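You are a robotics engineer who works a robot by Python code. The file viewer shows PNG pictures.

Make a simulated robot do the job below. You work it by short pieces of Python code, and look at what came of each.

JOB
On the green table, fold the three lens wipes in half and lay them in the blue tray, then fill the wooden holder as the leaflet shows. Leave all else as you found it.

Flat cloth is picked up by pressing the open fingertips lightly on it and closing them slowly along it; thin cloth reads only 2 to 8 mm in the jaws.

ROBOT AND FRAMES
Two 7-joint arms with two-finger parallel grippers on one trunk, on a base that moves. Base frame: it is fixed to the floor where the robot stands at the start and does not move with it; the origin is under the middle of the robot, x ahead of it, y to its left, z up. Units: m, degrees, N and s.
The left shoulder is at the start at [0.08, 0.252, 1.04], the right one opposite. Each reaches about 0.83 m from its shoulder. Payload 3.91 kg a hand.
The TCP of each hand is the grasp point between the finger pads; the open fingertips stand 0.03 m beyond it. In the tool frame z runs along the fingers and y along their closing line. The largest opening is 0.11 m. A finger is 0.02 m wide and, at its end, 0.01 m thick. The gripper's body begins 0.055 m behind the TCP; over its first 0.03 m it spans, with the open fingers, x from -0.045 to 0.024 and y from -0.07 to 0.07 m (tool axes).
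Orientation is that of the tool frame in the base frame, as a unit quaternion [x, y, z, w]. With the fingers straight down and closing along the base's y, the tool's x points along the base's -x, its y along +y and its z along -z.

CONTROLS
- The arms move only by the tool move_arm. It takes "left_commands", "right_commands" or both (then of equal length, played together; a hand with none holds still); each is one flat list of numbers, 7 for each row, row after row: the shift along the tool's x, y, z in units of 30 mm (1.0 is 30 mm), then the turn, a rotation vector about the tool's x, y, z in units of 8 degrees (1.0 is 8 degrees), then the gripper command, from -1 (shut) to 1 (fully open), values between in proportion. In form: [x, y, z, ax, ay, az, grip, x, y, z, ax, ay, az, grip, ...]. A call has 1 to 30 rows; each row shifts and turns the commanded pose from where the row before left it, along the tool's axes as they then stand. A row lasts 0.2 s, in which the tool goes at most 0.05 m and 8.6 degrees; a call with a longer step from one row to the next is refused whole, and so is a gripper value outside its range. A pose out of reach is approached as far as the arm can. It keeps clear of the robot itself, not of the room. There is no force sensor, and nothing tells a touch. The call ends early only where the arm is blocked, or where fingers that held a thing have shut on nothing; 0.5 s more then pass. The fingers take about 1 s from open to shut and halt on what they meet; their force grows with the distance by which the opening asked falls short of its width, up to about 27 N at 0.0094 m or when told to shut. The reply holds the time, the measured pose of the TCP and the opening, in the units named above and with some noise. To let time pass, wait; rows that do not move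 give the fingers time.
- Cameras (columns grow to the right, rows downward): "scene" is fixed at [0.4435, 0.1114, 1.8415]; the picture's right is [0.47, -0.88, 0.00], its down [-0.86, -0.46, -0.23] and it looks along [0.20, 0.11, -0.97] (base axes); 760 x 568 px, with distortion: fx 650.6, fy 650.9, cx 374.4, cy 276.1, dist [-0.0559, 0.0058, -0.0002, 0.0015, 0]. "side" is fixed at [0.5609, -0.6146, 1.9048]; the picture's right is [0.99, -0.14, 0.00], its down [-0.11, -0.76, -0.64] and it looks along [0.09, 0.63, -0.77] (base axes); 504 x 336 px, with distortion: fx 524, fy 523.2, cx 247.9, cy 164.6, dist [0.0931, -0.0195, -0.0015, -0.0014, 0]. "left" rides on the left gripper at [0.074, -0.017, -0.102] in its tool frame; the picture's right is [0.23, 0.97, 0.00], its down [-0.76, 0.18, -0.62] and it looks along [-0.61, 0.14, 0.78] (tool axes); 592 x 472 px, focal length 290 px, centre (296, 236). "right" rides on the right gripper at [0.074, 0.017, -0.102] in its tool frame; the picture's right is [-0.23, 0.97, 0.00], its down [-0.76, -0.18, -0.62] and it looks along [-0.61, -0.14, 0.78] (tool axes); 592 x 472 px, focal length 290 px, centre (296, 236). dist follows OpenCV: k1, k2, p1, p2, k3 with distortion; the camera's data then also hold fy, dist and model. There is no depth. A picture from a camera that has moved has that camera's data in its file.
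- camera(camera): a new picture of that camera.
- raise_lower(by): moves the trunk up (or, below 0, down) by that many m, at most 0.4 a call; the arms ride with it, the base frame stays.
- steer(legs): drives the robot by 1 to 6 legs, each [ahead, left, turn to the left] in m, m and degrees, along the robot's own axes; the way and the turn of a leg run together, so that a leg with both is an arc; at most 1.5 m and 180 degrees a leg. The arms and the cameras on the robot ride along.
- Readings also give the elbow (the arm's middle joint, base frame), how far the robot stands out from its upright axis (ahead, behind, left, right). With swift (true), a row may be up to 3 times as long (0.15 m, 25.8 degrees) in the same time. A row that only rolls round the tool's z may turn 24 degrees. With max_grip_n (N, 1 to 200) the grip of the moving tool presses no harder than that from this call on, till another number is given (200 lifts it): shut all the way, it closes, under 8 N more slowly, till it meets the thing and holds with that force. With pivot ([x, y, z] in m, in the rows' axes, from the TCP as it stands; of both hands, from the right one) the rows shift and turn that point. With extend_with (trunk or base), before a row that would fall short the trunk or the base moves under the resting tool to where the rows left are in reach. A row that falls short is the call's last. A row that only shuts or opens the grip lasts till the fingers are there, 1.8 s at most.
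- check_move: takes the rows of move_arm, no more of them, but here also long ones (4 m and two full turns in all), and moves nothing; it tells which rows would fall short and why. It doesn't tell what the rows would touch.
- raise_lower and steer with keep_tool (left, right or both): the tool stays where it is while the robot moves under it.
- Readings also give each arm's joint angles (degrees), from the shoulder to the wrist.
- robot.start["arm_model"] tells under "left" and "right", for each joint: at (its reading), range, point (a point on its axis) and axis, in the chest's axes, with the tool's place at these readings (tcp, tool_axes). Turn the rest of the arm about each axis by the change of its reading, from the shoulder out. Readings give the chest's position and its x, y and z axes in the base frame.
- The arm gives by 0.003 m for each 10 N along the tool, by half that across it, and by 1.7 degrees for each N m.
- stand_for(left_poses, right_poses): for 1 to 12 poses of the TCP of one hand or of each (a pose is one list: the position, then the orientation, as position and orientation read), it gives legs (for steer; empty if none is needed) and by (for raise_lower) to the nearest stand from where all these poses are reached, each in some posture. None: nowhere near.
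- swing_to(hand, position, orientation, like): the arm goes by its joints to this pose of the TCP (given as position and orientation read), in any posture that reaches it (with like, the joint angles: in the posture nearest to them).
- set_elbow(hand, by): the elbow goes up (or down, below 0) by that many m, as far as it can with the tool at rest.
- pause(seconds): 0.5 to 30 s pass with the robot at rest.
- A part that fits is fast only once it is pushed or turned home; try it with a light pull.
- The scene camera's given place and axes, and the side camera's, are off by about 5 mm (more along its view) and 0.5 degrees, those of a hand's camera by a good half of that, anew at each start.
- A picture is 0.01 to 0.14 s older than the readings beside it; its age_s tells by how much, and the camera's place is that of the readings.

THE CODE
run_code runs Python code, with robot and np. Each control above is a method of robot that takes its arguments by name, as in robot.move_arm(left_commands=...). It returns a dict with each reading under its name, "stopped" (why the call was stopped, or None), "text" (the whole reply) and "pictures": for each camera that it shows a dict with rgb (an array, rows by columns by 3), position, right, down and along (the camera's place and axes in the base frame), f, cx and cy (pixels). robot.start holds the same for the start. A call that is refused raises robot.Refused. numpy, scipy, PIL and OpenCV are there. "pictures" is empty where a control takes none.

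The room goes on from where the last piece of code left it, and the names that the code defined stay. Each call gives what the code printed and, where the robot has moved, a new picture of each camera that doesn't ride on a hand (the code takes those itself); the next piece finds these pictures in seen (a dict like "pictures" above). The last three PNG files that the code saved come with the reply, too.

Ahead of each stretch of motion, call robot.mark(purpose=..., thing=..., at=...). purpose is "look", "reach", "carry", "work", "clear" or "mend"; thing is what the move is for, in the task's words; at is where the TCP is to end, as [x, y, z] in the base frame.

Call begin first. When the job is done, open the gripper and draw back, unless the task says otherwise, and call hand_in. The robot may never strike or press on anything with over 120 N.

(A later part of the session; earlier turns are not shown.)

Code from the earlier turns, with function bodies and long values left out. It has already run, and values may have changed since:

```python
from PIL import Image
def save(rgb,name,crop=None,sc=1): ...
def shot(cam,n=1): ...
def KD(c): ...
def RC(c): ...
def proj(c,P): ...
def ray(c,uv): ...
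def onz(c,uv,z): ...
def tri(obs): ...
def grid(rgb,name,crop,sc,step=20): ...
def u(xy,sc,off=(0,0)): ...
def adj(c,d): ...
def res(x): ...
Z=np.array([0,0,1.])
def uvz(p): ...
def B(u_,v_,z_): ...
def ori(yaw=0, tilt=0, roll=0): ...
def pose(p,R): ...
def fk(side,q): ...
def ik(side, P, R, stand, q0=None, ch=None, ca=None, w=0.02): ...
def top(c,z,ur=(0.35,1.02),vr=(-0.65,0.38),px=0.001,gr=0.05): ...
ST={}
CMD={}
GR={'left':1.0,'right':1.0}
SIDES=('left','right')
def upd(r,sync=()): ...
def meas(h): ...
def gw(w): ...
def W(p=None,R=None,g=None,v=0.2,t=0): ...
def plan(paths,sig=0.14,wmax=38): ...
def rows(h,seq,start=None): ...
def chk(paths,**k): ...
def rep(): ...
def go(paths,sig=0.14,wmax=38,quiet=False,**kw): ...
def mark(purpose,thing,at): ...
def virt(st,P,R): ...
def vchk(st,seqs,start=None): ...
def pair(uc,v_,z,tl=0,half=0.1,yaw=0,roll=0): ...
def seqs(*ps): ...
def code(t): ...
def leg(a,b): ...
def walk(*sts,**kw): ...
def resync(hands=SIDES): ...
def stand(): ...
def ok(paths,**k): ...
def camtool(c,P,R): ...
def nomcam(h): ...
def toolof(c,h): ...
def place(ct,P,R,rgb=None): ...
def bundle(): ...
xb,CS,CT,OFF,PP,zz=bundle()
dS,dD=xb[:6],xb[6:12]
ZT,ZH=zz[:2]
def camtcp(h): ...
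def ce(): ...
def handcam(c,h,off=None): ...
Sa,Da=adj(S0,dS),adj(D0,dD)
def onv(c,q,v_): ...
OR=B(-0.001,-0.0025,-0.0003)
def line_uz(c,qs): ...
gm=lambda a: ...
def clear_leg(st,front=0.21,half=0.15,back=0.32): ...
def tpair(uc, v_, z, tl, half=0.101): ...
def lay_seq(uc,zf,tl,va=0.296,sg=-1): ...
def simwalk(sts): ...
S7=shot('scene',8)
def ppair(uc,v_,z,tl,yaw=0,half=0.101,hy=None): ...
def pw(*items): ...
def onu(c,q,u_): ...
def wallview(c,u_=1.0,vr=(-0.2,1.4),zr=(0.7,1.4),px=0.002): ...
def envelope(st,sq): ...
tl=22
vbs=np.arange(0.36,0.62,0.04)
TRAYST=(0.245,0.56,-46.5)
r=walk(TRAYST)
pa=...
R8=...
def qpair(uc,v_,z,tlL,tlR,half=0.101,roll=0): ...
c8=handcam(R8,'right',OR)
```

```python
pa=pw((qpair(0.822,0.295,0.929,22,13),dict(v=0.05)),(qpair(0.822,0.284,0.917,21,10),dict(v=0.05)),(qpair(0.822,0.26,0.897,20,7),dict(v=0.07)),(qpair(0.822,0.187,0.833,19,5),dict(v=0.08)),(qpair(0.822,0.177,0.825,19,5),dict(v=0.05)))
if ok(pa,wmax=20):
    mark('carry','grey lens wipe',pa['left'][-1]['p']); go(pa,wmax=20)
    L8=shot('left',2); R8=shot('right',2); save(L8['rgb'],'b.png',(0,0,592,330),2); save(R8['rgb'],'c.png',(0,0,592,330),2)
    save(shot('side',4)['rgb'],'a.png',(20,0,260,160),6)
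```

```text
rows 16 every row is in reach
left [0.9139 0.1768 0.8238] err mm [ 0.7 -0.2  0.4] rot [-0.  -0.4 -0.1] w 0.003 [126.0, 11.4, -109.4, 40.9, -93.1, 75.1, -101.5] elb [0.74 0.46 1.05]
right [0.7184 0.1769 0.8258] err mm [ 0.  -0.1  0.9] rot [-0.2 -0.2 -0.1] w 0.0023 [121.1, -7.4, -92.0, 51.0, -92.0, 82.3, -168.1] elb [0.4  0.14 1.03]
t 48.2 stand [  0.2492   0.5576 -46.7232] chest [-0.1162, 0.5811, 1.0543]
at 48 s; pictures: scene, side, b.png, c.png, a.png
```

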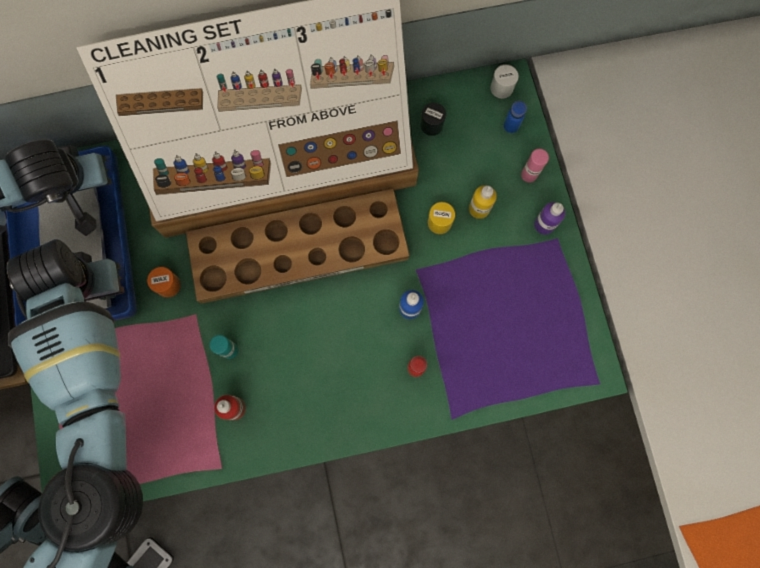

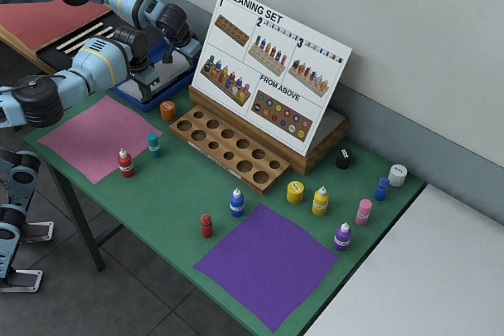

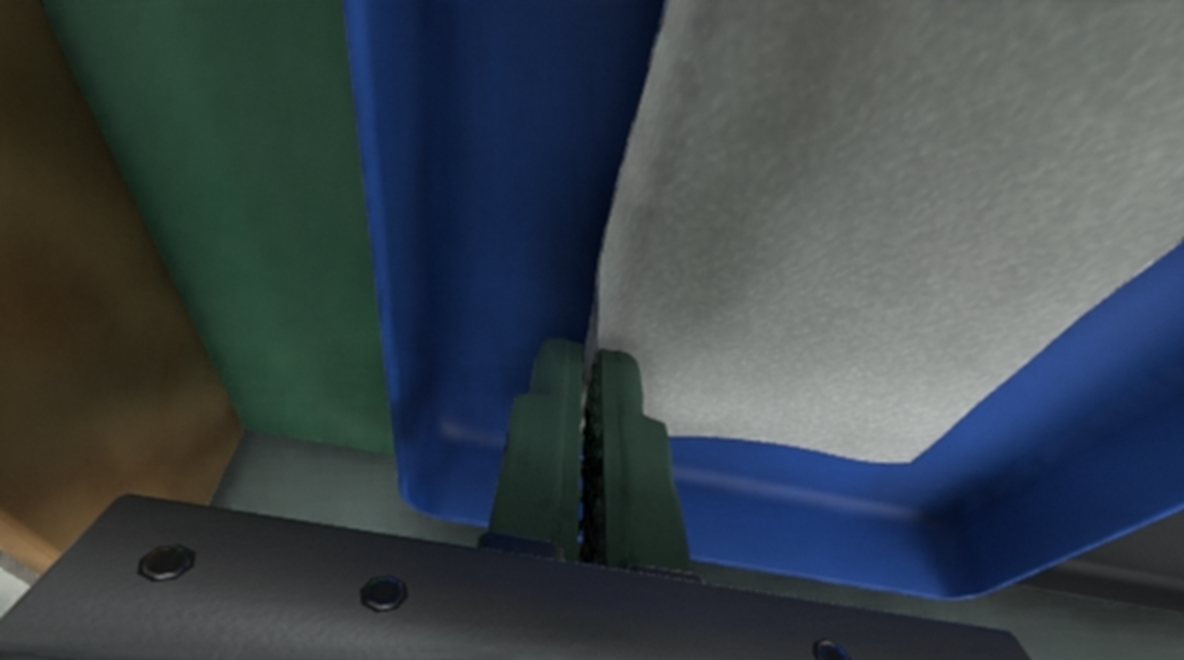

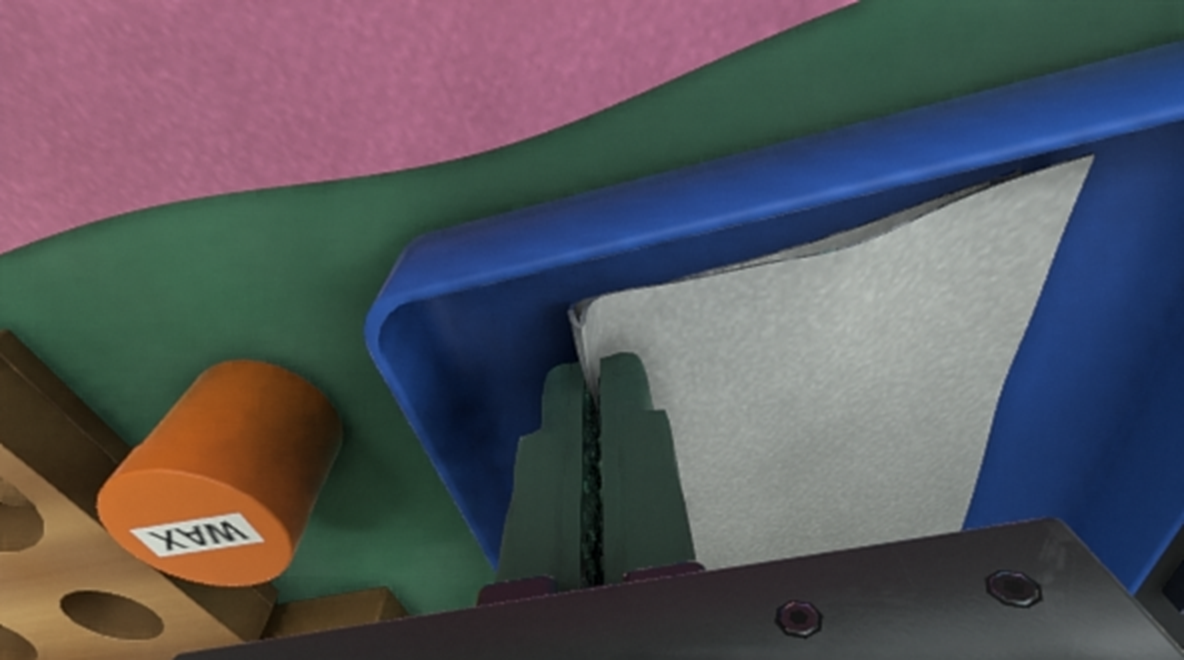

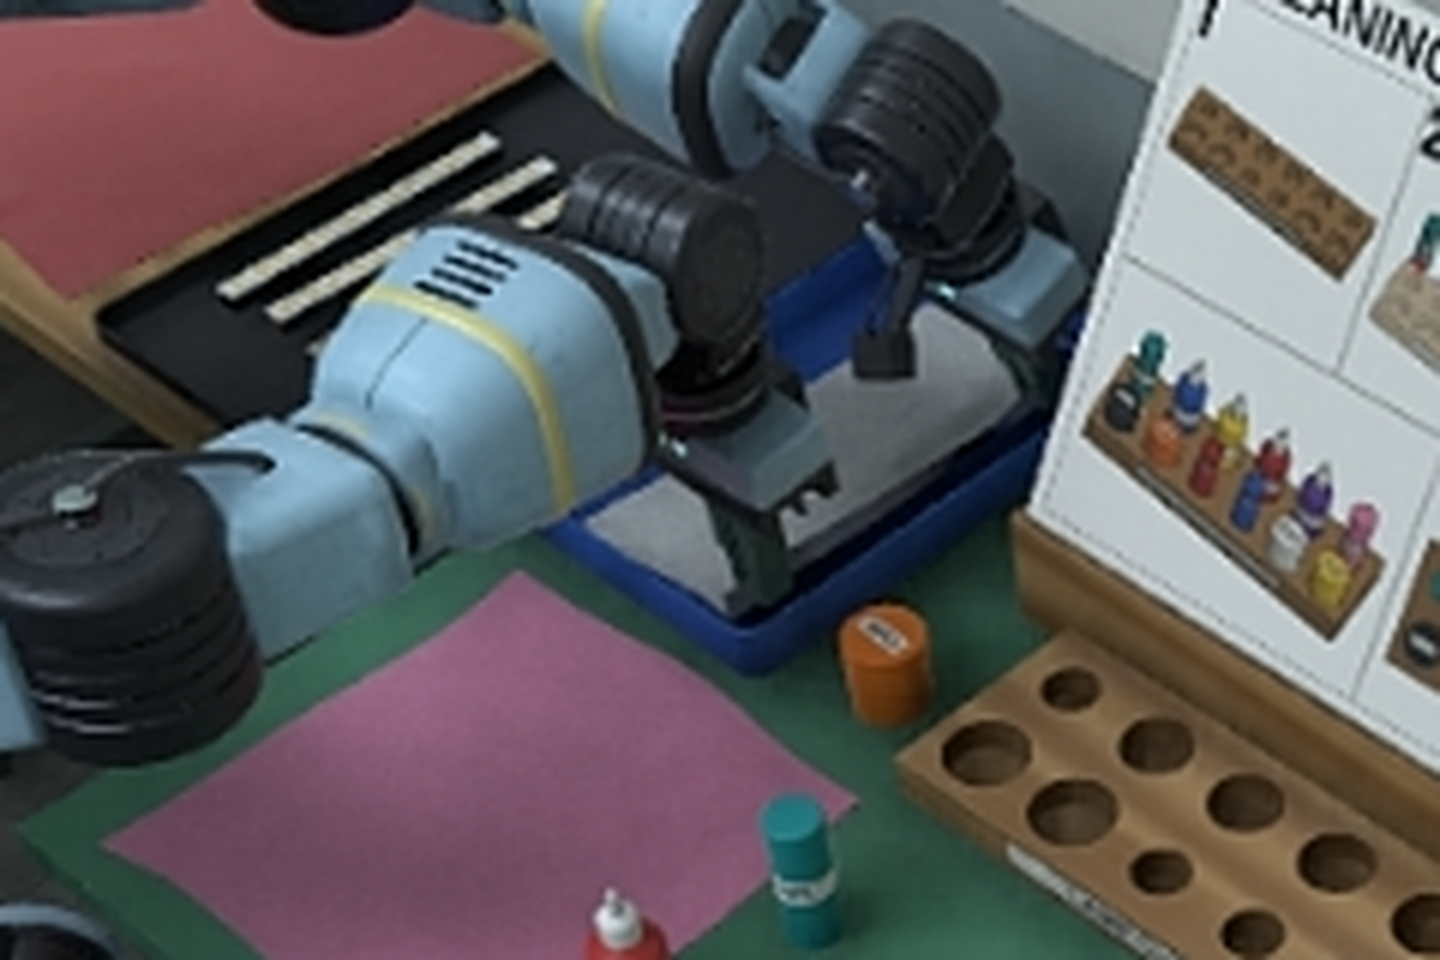

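```python
Sa7=adj(S7,dS)
def cloth_edges(c,test,ur,vr):
    px=0.0005; im=top(c,ZT,ur,vr,px,gr=0).astype(float); m=test(im)
    from scipy.ndimage import label,binary_opening
    m=binary_opening(m,iterations=3); lb,n=label(m); m=lb==np.argmax(np.bincount(lb.ravel())[1:])+1
    us=ur[1]-np.arange(m.shape[0])*px; vs=vr[1]-np.arange(m.shape[1])*px
    for uu in (0.415,0.435,0.46,0.53,0.60,0.635,0.648):
        w=vs[m[np.argmin(abs(us-uu))]]; print('u',uu,w.max().round(4),w.min().round(4),'mid',((w.max()+w.min())/2).round(4))
    vc=vs[m.any(0)].mean(); w=us[m[:,np.argmin(abs(vs-vc))]]; print('mid v',vc,'u range',w.min(),w.max())
cloth_edges(Sa7,lambda im:(im[...,0]>im[...,1]+8),(0.38,0.675),(0.025,0.31))
cloth_edges(Sa7,lambda im:(im[...,2]>im[...,1]+8),(0.38,0.668),(-0.6,-0.325))
def hp(u_,v_,z,tl,yaw=0):
    R=ori(yaw,tl); return (B(u_,v_,z-0.03)-R.apply([0,0,0.03]),R)
def two(l,r): return {'left':l,'right':r}
pa=pw((qpair(0.822,0.177,0.826,19,5),dict(g=gw(0.026),t=0.5)),(qpair(0.818,0.177,0.875,19,7),dict(v=0.1)),(qpair(0.76,0.175,0.895,17,9),dict(g=gw(0.035))),(qpair(0.535,0.163,0.868,10,10),dict(g=gw(0.055))),(qpair(0.535,0.163,0.813,10,10),dict()),(qpair(0.535,0.163,0.9,10,10),dict()),(qpair(0.62,0.2,1.0,13,11),dict()),(qpair(0.822,0.295,0.985,22,14),dict()),(qpair(0.822,0.295,0.94,22,13),dict()))
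chk(pa)
```

```text
u 0.415 0.288 0.0385 mid 0.1632
u 0.435 0.287 0.0395 mid 0.1632
u 0.46 0.287 0.039 mid 0.163
u 0.53 0.287 0.0325 mid 0.1597
u 0.6 0.2845 0.0365 mid 0.1605
u 0.635 0.288 0.039 mid 0.1635
u 0.648 0.2905 0.0395 mid 0.165
mid v 0.158 u range 0.40850000000000003 0.663
u 0.415 -0.3325 -0.581 mid -0.4568
u 0.435 -0.333 -0.58 mid -0.4565
u 0.46 -0.3335 -0.581 mid -0.4572
u 0.53 -0.3335 -0.5875 mid -0.4605
u 0.6 -0.3365 -0.585 mid -0.4608
u 0.635 -0.334 -0.5815 mid -0.4578
u 0.648 -0.332 -0.5815 mid -0.4568
mid v -0.46025 u range 0.40900000000000003 0.6625000000000001
rows 29 every row is in reach
at 48 s; pictures: scene, side
```

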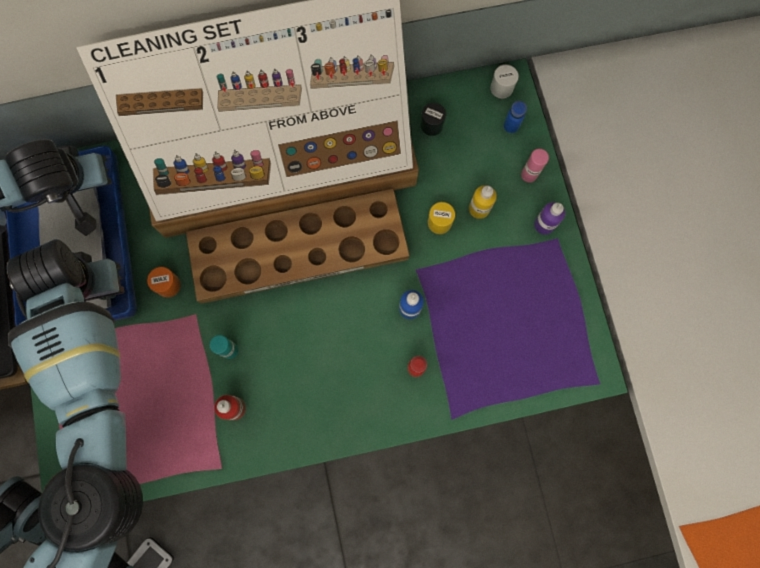

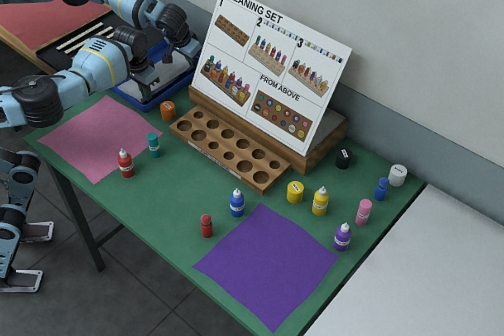

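```python
def grip(hands,g,**kw):
    r=upd(robot.move_arm(**{h+'_commands':[0,0,0,0,0,0,float(g)] for h in hands},**kw))
    for h in hands: GR[h]=g
    print('grip',[ST[h+'_width'] for h in hands],'t',ST['time'],r['stopped']); return r
mark('clear','grey lens wipe',B(0.905,0.177,0.875))
grip(SIDES,gw(0.026))
pa=pw((qpair(0.819,0.177,0.878,19,7),dict(v=0.1)),(qpair(0.76,0.175,0.895,17,9),dict(g=gw(0.035))),(qpair(0.56,0.164,0.885,11,10),dict(g=gw(0.055))),(qpair(0.535,0.163,0.862,10,10),dict(v=0.12)))
mark('reach','pink lens wipe',B(0.631,0.163,0.815))
go(pa)
L9=shot('left',2); R9=shot('right',2); save(L9['rgb'],'b.png',(0,0,592,330),2); save(R9['rgb'],'c.png',(0,0,592,330),2)
S9=shot('scene',4); Image.fromarray(np.hstack([top(c,0.79,ur=(0.63,1.02),vr=(0.08,0.37),px=0.0005) for c in (adj(S9,dS),adj(shot('side',4),dD))])).save('a.png')
```

```text
grip [0.0258, 0.0262] t 48.8 None
left [0.6317 0.1628 0.8611] err mm [ 0.9 -0.2 -0.4] rot [ 0.2 -0.4  0. ] w 0.0536 [134.9, 6.1, -104.8, 80.6, -85.3, 83.9, -60.3] elb [0.72 0.44 1.1 ]
right [0.4295 0.1629 0.8617] err mm [ 0.7 -0.1  0.2] rot [-0.  -0.3 -0.1] w 0.0559 [124.2, 45.7, -89.6, 130.3, -95.3, 82.3, -141.5] elb [ 0.13 -0.    1.05]
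t 51.8 stand [  0.2492   0.5576 -46.7232] chest [-0.116, 0.5813, 1.0531]
at 52 s; pictures: scene, side, b.png, c.png, a.png
```

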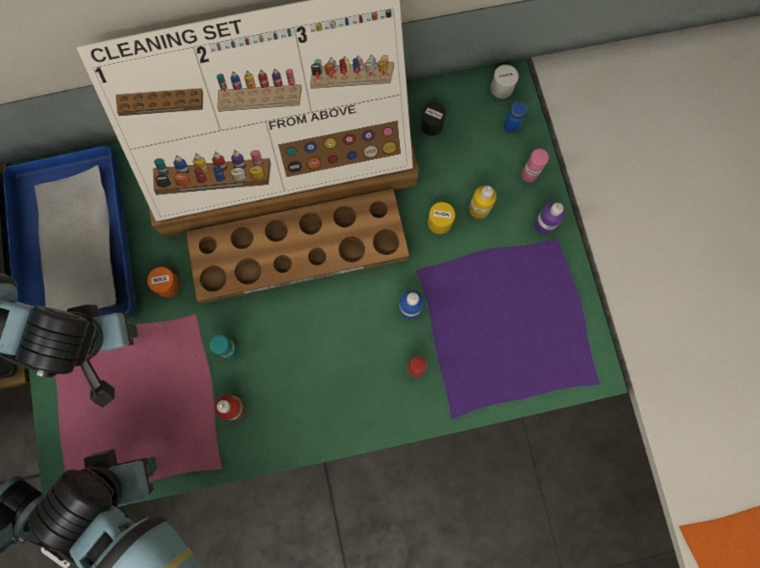

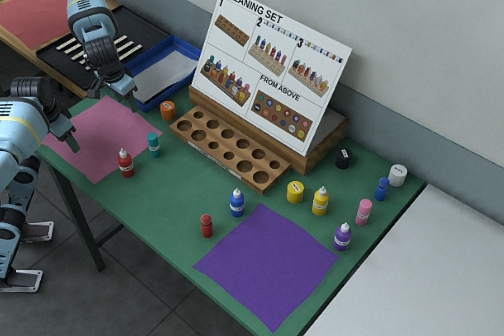

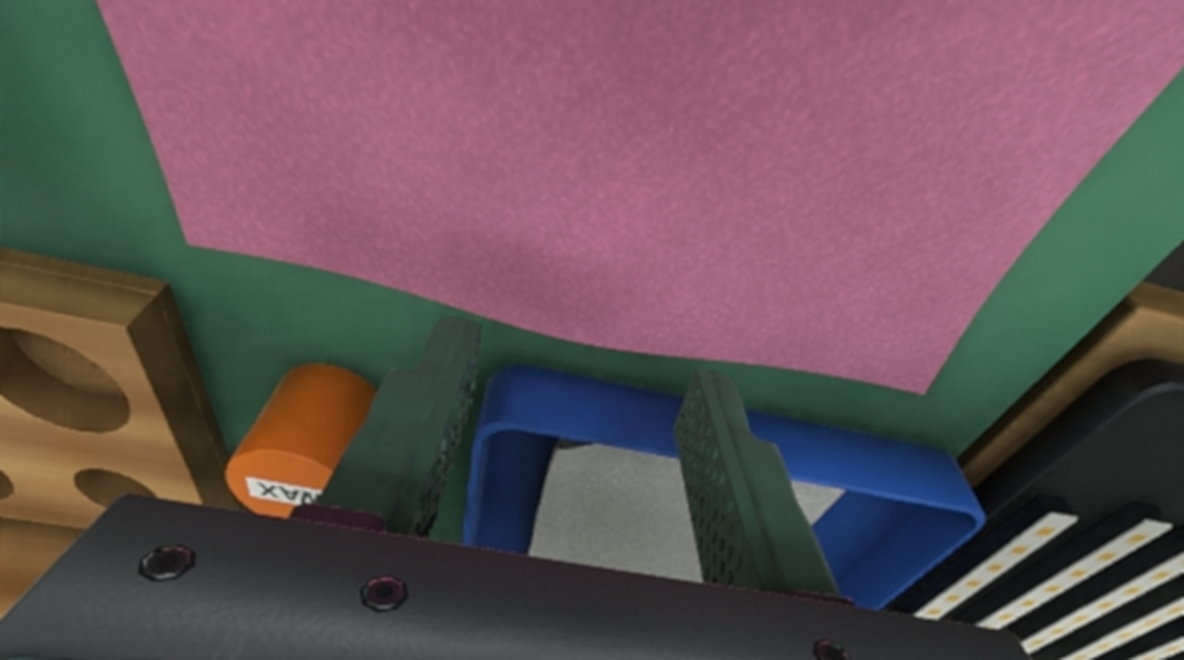

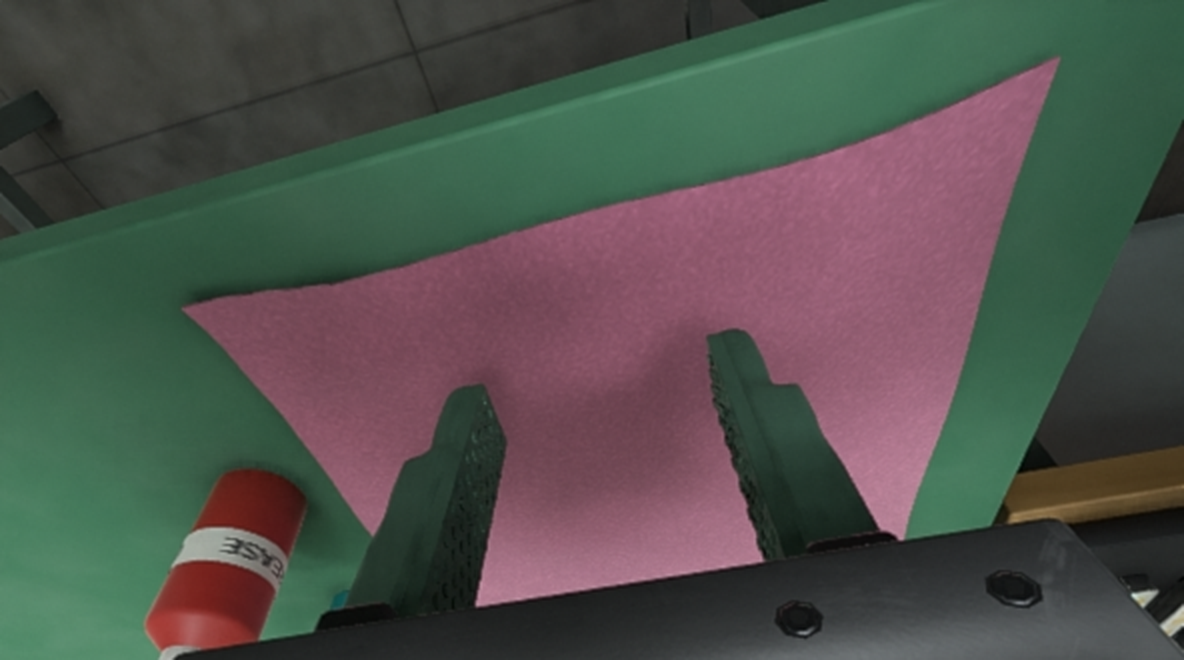

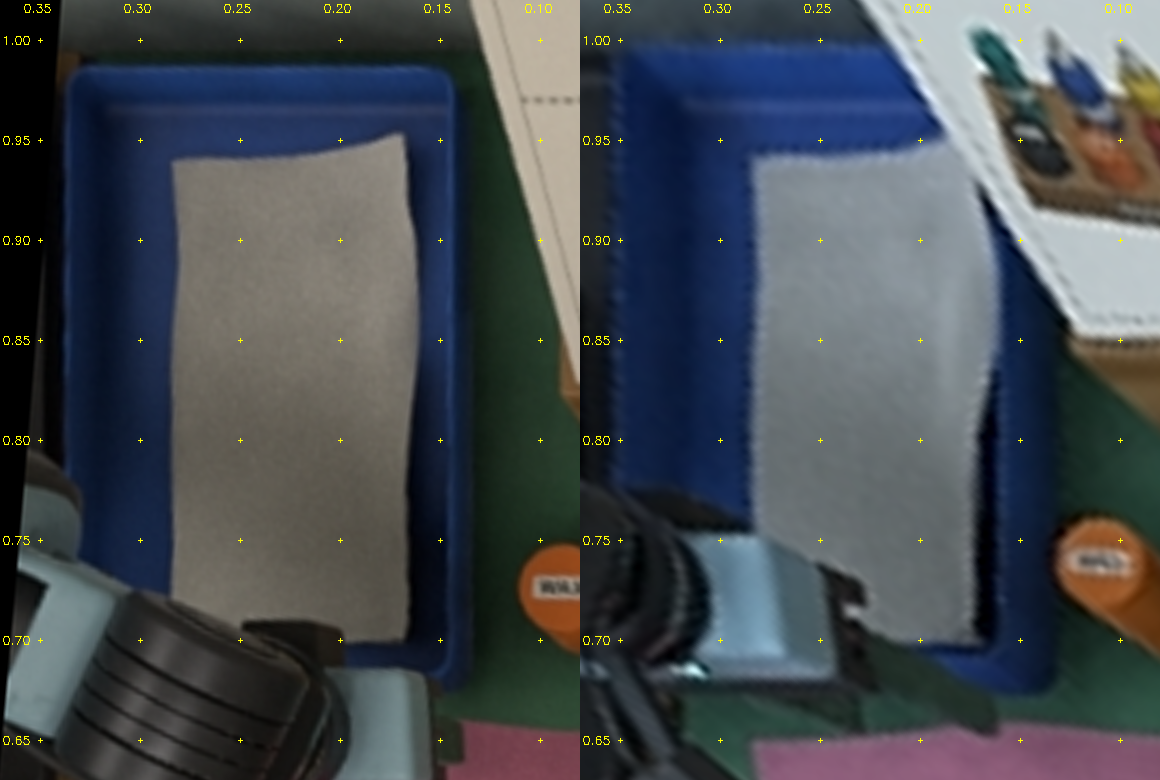

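```python
def hc(c,h): return place(CT[h],*toolof(c,h),c['rgb'])
a=[uvz(onz(hc(L9,'left'),u(q,2),0.783)) for q in((188,244),(924,393))]; b=[uvz(onz(hc(R9,'right'),u(q,2),0.783)) for q in((182,309),(1061,56))]
print(a,np.mean(a,0),b,np.mean(b,0))
vl=np.mean(a,0)[1]-0.0015; vr=np.mean(b,0)[1]; print(vl,vr)
assert abs(vl-0.163)<0.008 and abs(vr-0.163)<0.008
uL,uR=0.636,0.434
mark('reach','pink lens wipe',hp(uL,vl,0.814,10)[0])
go(pw((two(hp(uL,vl,0.826,10),hp(uR,vr,0.825,10)),dict(v=0.1)),(two(hp(uL,vl,0.814,10),hp(uR,vr,0.813,10)),dict(v=0.03))))
L9=shot('left',2); R9=shot('right',2); save(L9['rgb'],'b.png',(0,0,592,330),2); save(R9['rgb'],'c.png',(0,0,592,330),2)
```

```text
[array([0.6551, 0.0403, 0.783 ]), array([0.6516, 0.2903, 0.783 ])] [0.6534 0.1653 0.783 ] [array([0.4078, 0.0367, 0.783 ]), array([0.4011, 0.2876, 0.783 ])] [0.4045 0.1621 0.783 ]
0.16381987936595316 0.16212286052559097
left [0.6319 0.1639 0.8154] err mm [1.1 0.1 1.9] rot [-0.1 -0.3 -0.1] w 0.0536 [131.3, 5.6, -108.4, 80.5, -88.1, 79.2, -59.1] elb [0.72 0.44 1.08]
right [0.4293 0.1612 0.815 ] err mm [ 0.5 -0.9  2.5] rot [-0.2 -0.2 -0.3] w 0.0536 [119.6, 45.6, -94.2, 129.5, -102.9, 78.4, -141.4] elb [ 0.13 -0.    1.02]
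t 53.6 stand [  0.2492   0.5576 -46.7175] chest [-0.1166, 0.5814, 1.0547]
at 54 s; pictures: scene, side, b.png, c.png
```

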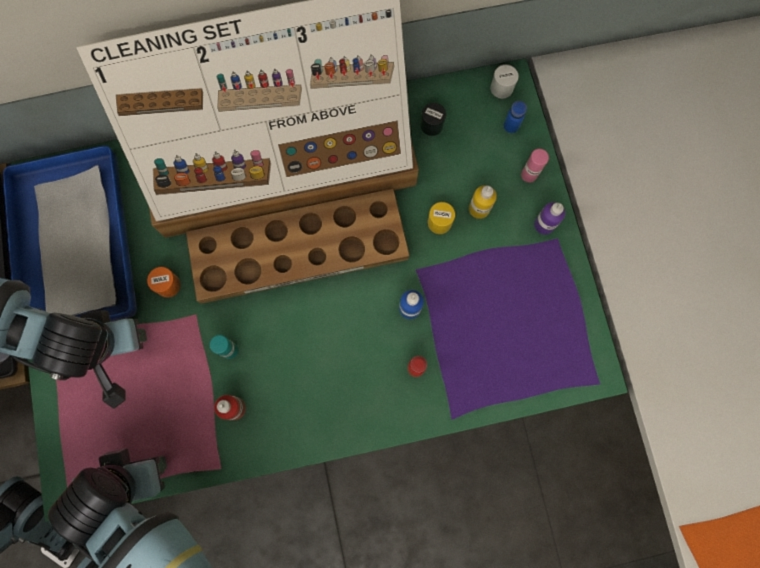

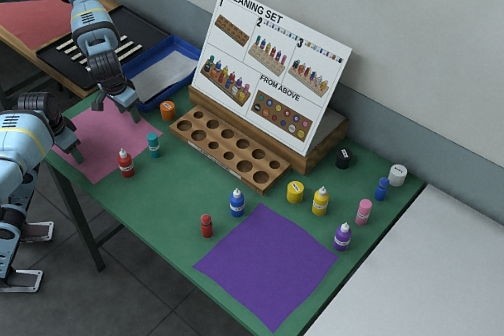

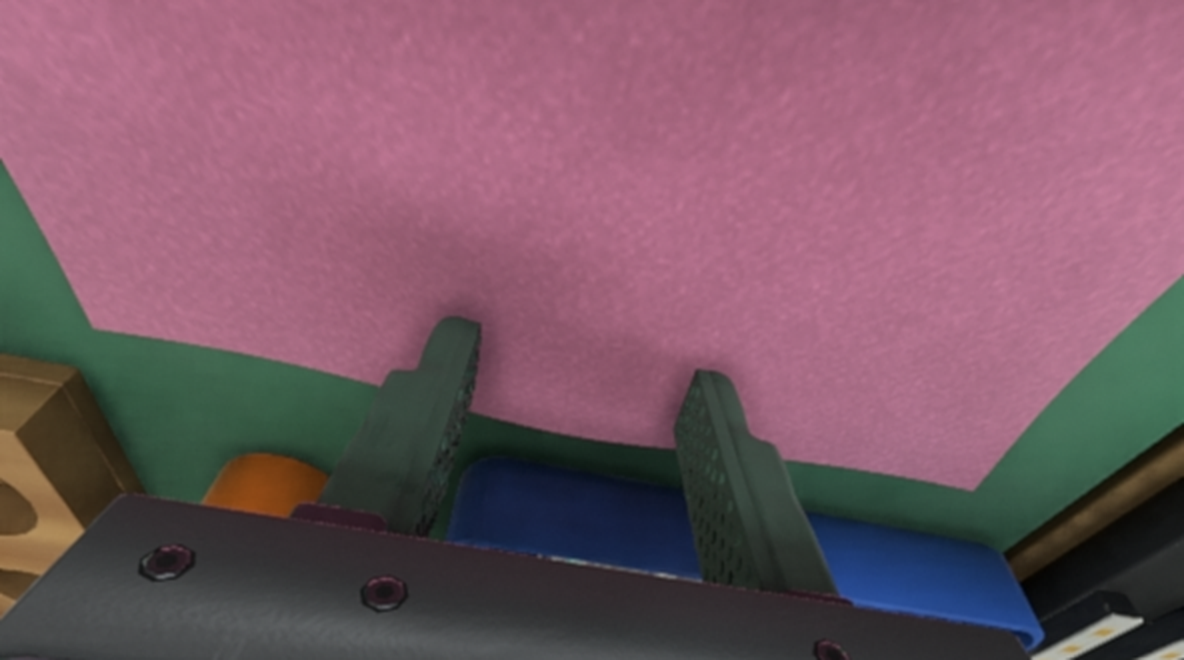

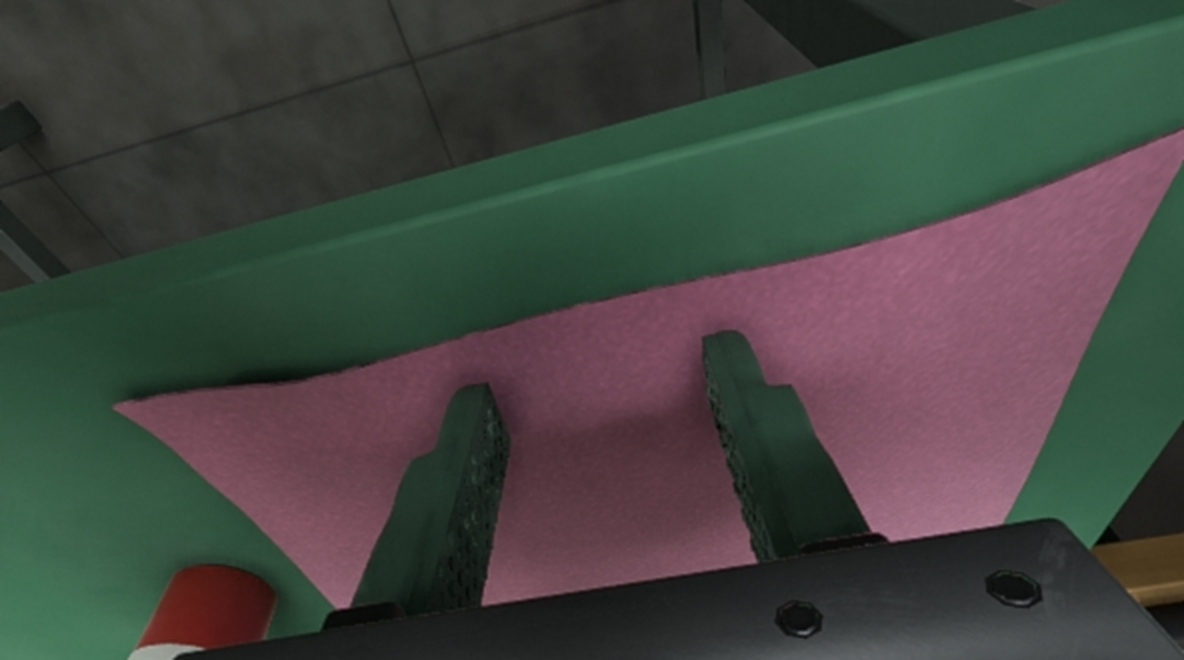

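```python
def pinch(dz=0.0008,n=10):
    kw={}
    for h in SIDES:
        p,R=CMD[h]; seq=[(p-Z*dz*(i+1)/n,R,GR[h]+(-1-GR[h])*(i+1)/n) for i in range(n)]+[(p-Z*dz,R,-1)]
        kw[h+'_commands']=rows(h,seq); CMD[h]=seq[-1][:2]; GR[h]=-1
    r=upd(robot.move_arm(**kw)); print(r['stopped']); rep()
mark('work','pink lens wipe',CMD['left'][0])
pinch()
L9=shot('left',2); R9=shot('right',2); save(L9['rgb'],'b.png',(0,0,592,330),2); save(R9['rgb'],'c.png',(0,0,592,330),2)
```

```text
None
left [0.6316 0.1632 0.8153] err mm [ 0.8 -0.6  2.6] rot [-0.4 -0.3  0.3] w 0.0027 [131.2, 5.5, -108.3, 80.5, -88.3, 79.1, -58.7] elb [0.72 0.44 1.08]
right [0.4294 0.1627 0.8151] err mm [0.6 0.6 3.4] rot [-0.2 -0.3 -0. ] w 0.0023 [119.4, 45.4, -94.1, 129.6, -103.0, 78.4, -141.3] elb [ 0.14 -0.    1.02]
t 62.6 stand [  0.2492   0.5576 -46.7232] chest [-0.1168, 0.5815, 1.0546]
at 63 s; pictures: scene, side, b.png, c.png
```

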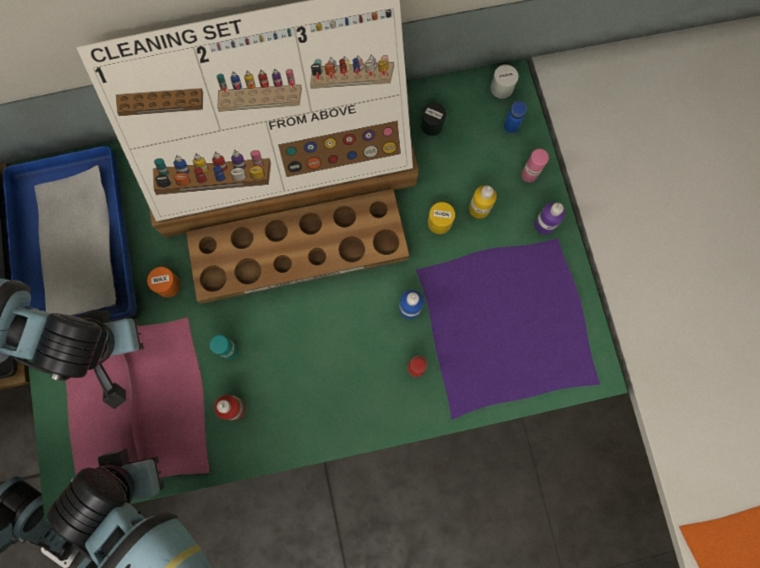

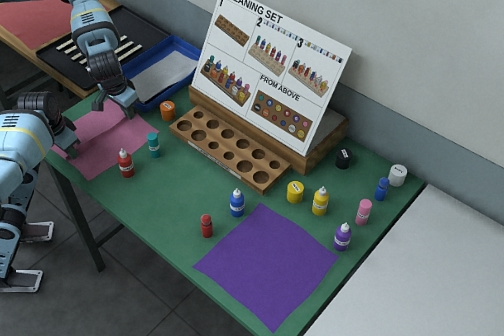

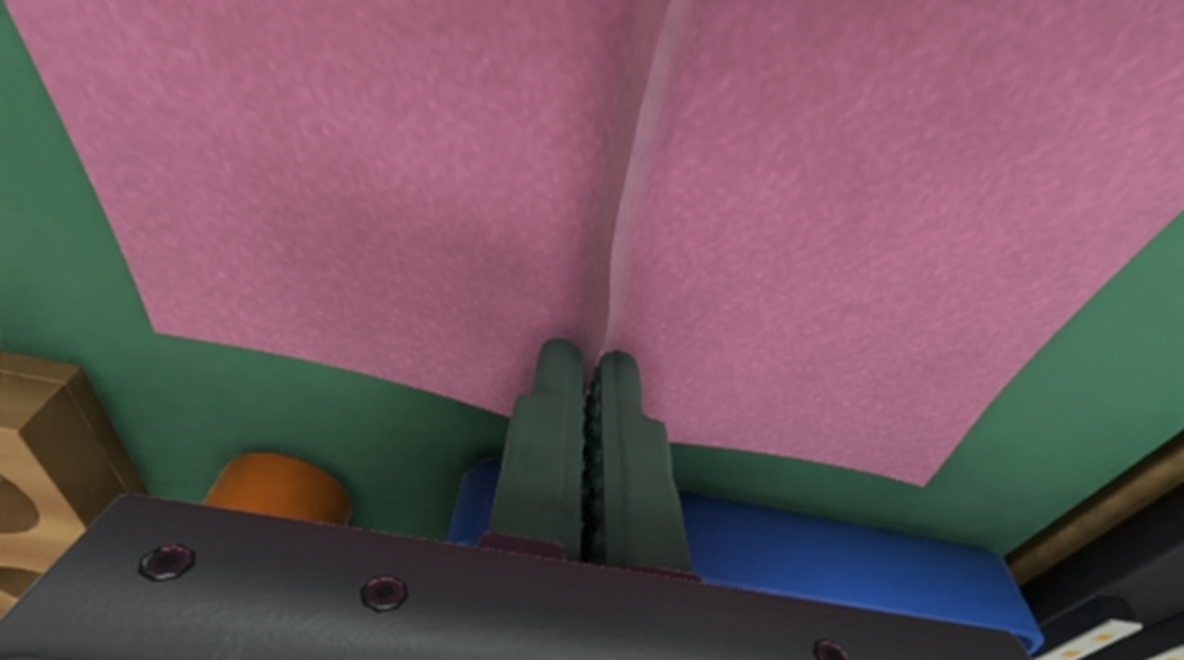

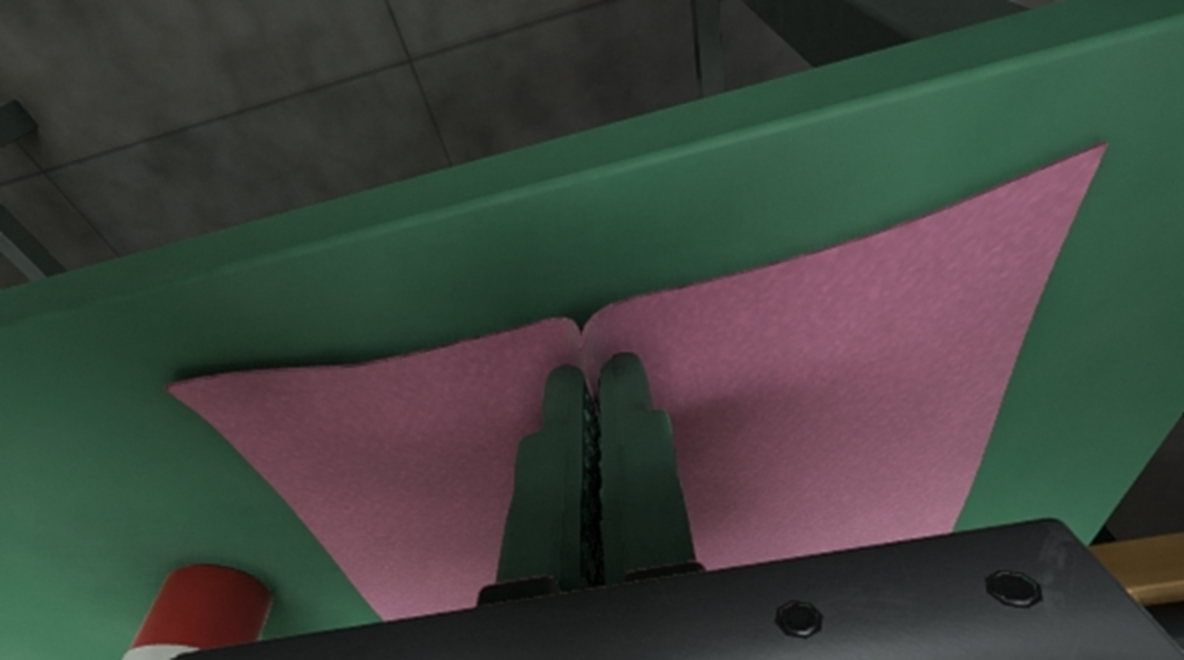

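```python
pa=pw((two(hp(uL,vl,0.90,10),hp(uR,vr,0.899,10)),dict(v=0.12)),(qpair(0.55,0.168,0.992,11,10),dict(v=0.14)),(qpair(0.70,0.235,1.0,17,12),dict(v=0.13)),(qpair(0.822,0.288,0.985,22,14),dict(v=0.11)),(qpair(0.822,0.291,0.95,22,14),dict(v=0.07)))
if ok(pa,wmax=20):
    mark('carry','pink lens wipe',pa['left'][-1]['p']); go(pa,wmax=20)
    L8=shot('left',2); R8=shot('right',2); save(L8['rgb'],'b.png',(0,0,592,330),2); save(R8['rgb'],'c.png',(0,0,592,330),2)
    save(shot('side',4)['rgb'],'a.png',(20,0,260,160),6)
```

```text
rows 25 every row is in reach
left [0.9133 0.2907 0.947 ] err mm [ 1.5 -0.3 -0.8] rot [-0.2  0.1 -0.1] w 0.0027 [143.8, 35.8, -109.3, 79.2, -94.5, 85.3, -91.6] elb [0.8  0.6  1.13]
right [0.7146 0.2901 0.9491] err mm [ 0.9 -0.9 -0. ] rot [ 0.1  0.  -0.1] w 0.0023 [133.8, -8.3, -87.2, 69.9, -88.1, 82.8, -147.7] elb [0.39 0.15 1.1 ]
t 68.0 stand [  0.2491   0.5577 -46.7232] chest [-0.116, 0.5812, 1.0538]
at 68 s; pictures: scene, side, b.png, c.png, a.png
```

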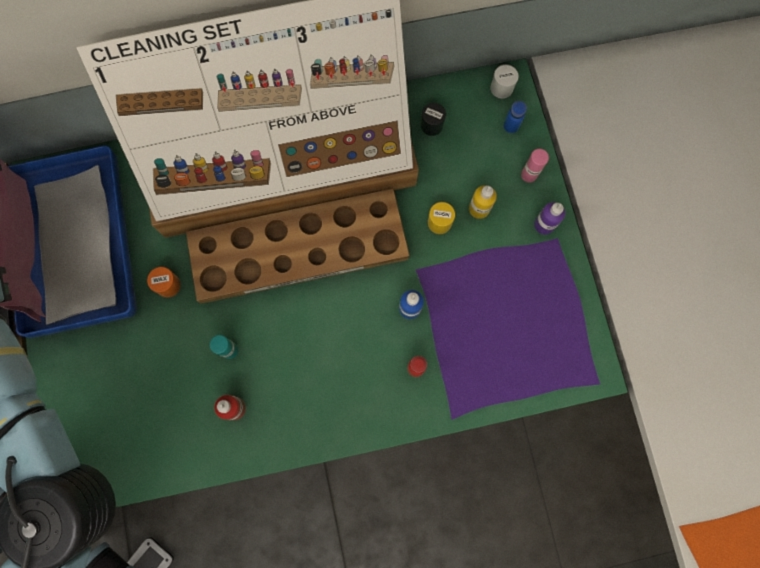

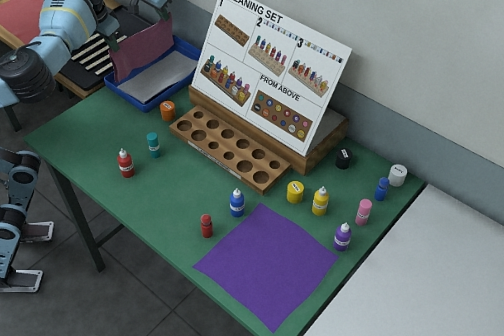

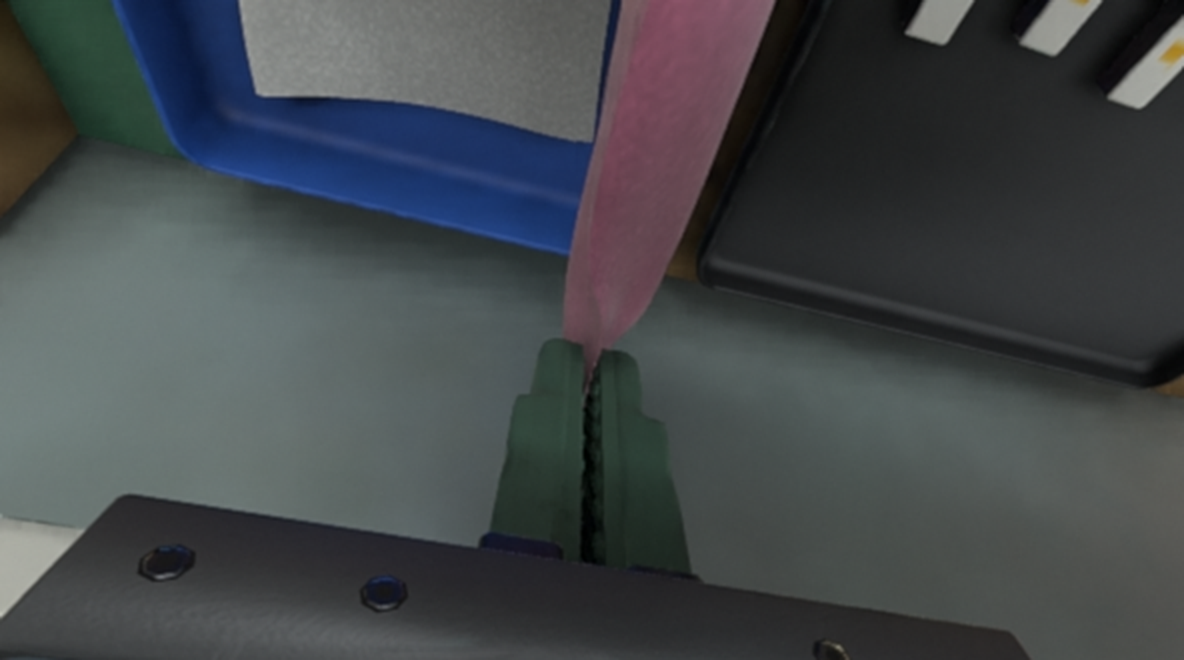

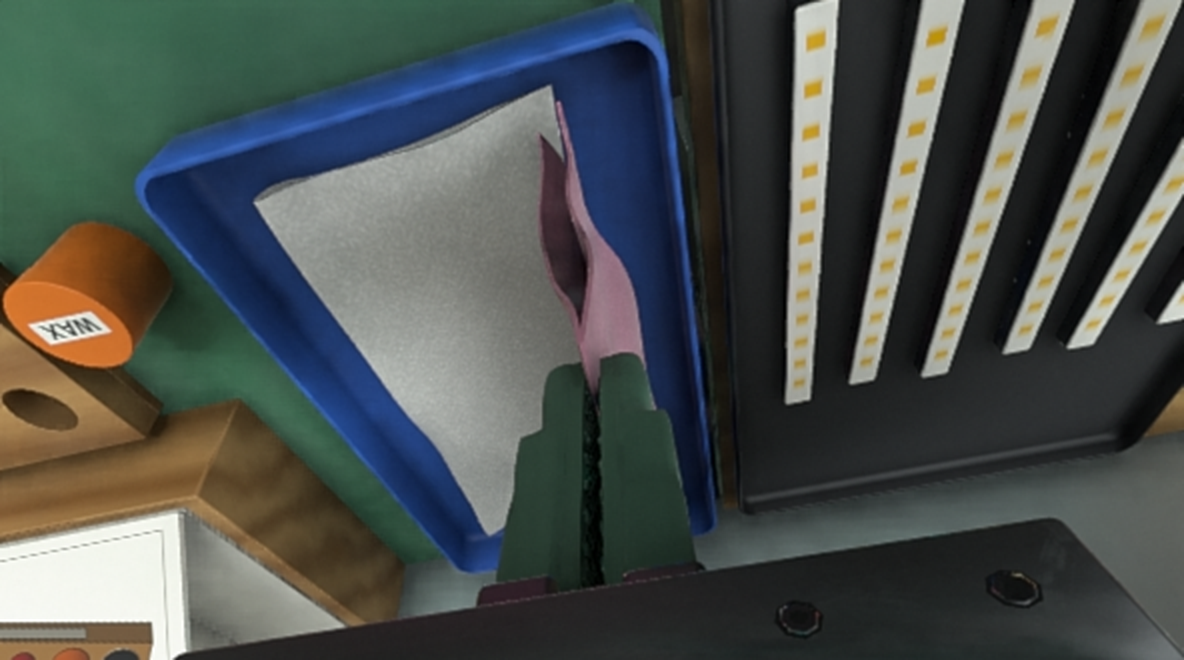

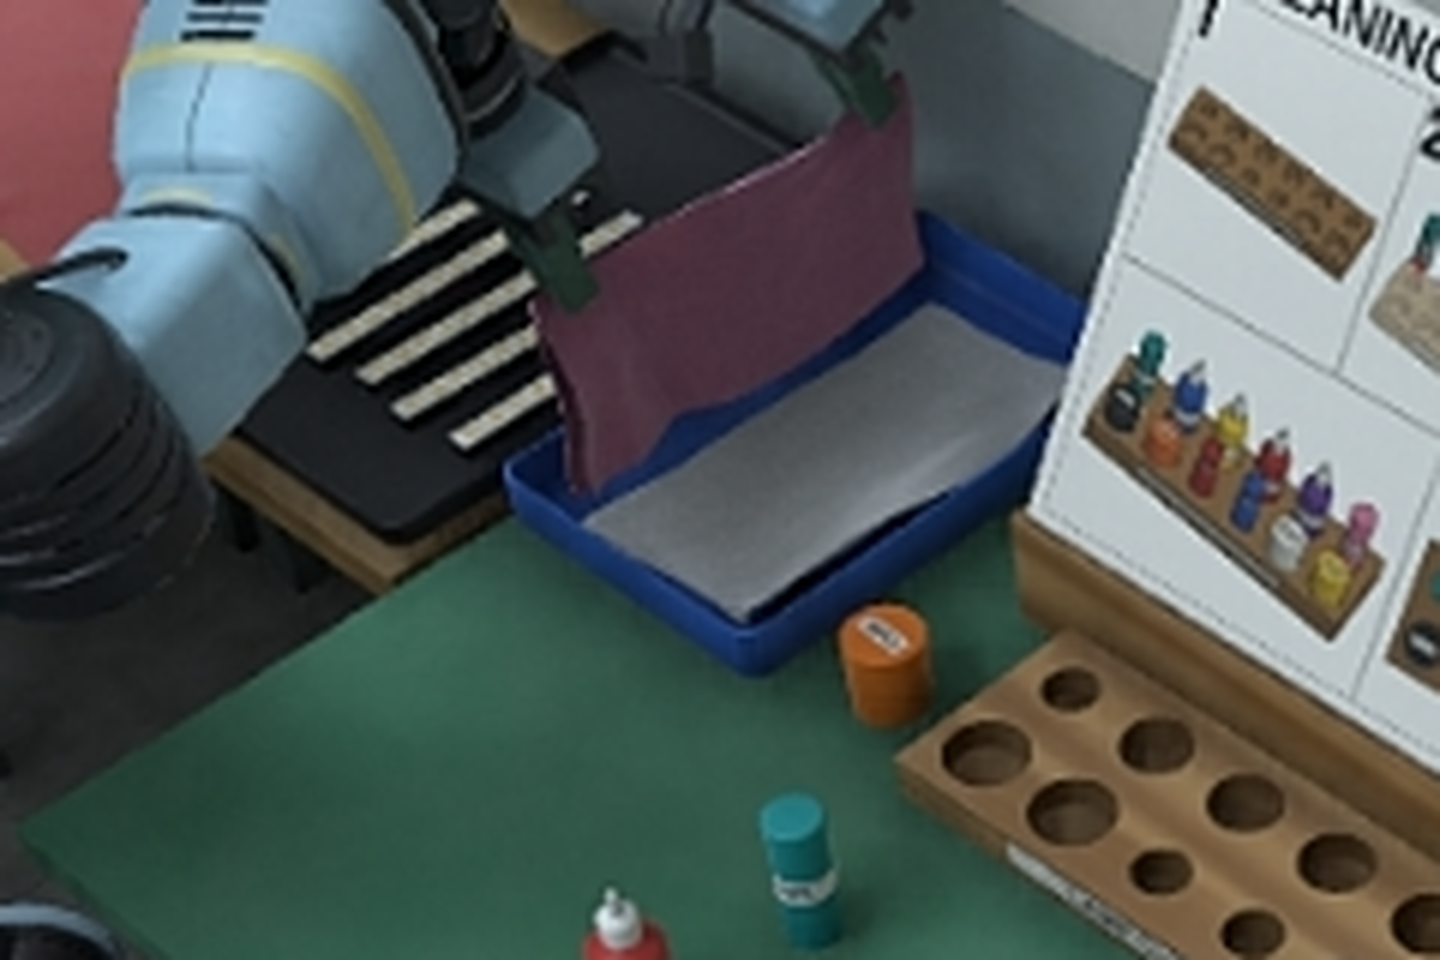

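```python
pa=pw((qpair(0.822,0.295,0.932,22,14),dict(v=0.05)),(qpair(0.822,0.286,0.92,21,12),dict(v=0.05)),(qpair(0.822,0.263,0.90,20,10),dict(v=0.07)),(qpair(0.822,0.194,0.84,19,10),dict(v=0.08)),(qpair(0.822,0.184,0.832,19,10),dict(v=0.05)))
if ok(pa,wmax=20):
    mark('carry','pink lens wipe',pa['left'][-1]['p']); go(pa,wmax=20)
    L8=shot('left',2); R8=shot('right',2); save(L8['rgb'],'b.png',(0,0,592,330),2); save(R8['rgb'],'c.png',(0,0,592,330),2)
    save(shot('side',4)['rgb'],'a.png',(20,0,260,160),6)
for st in [(0.04,-0.30,-23),(0.05,-0.2,-33),(0.08,-0.1,-44),(0.1,-0.12,-46.7)]:
    print(st,vchk(st,seqs(qpair(0.535,-0.457,0.9,10,10),qpair(0.535,-0.457,0.813,10,10),qpair(0.535,-0.457,0.92,10,10),qpair(0.54,-0.457,1.05,10,10))))
```

```text
rows 15 every row is in reach
left [0.9147 0.1834 0.8304] err mm [ 1.4 -0.6  0. ] rot [ 0.1  0.1 -0. ] w 0.0027 [126.7, 13.4, -107.9, 43.7, -94.2, 76.5, -100.9] elb [0.75 0.47 1.05]
right [0.7163 0.1838 0.832 ] err mm [ 0.5 -0.2  0.5] rot [-0.1 -0.1 -0. ] w 0.0023 [122.7, -3.2, -93.6, 60.2, -91.8, 76.9, -162.9] elb [0.38 0.12 1.04]
t 71.7 stand [  0.2491   0.5577 -46.7175] chest [-0.116, 0.5811, 1.0538]
(0.04, -0.3, -23) every row is in reach
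(0.05, -0.2, -33) every row is in reach
(0.08, -0.1, -44) every row is in reach
(0.1, -0.12, -46.7) every row is in reach
at 72 s; pictures: scene, side, b.png, c.png, a.png
```

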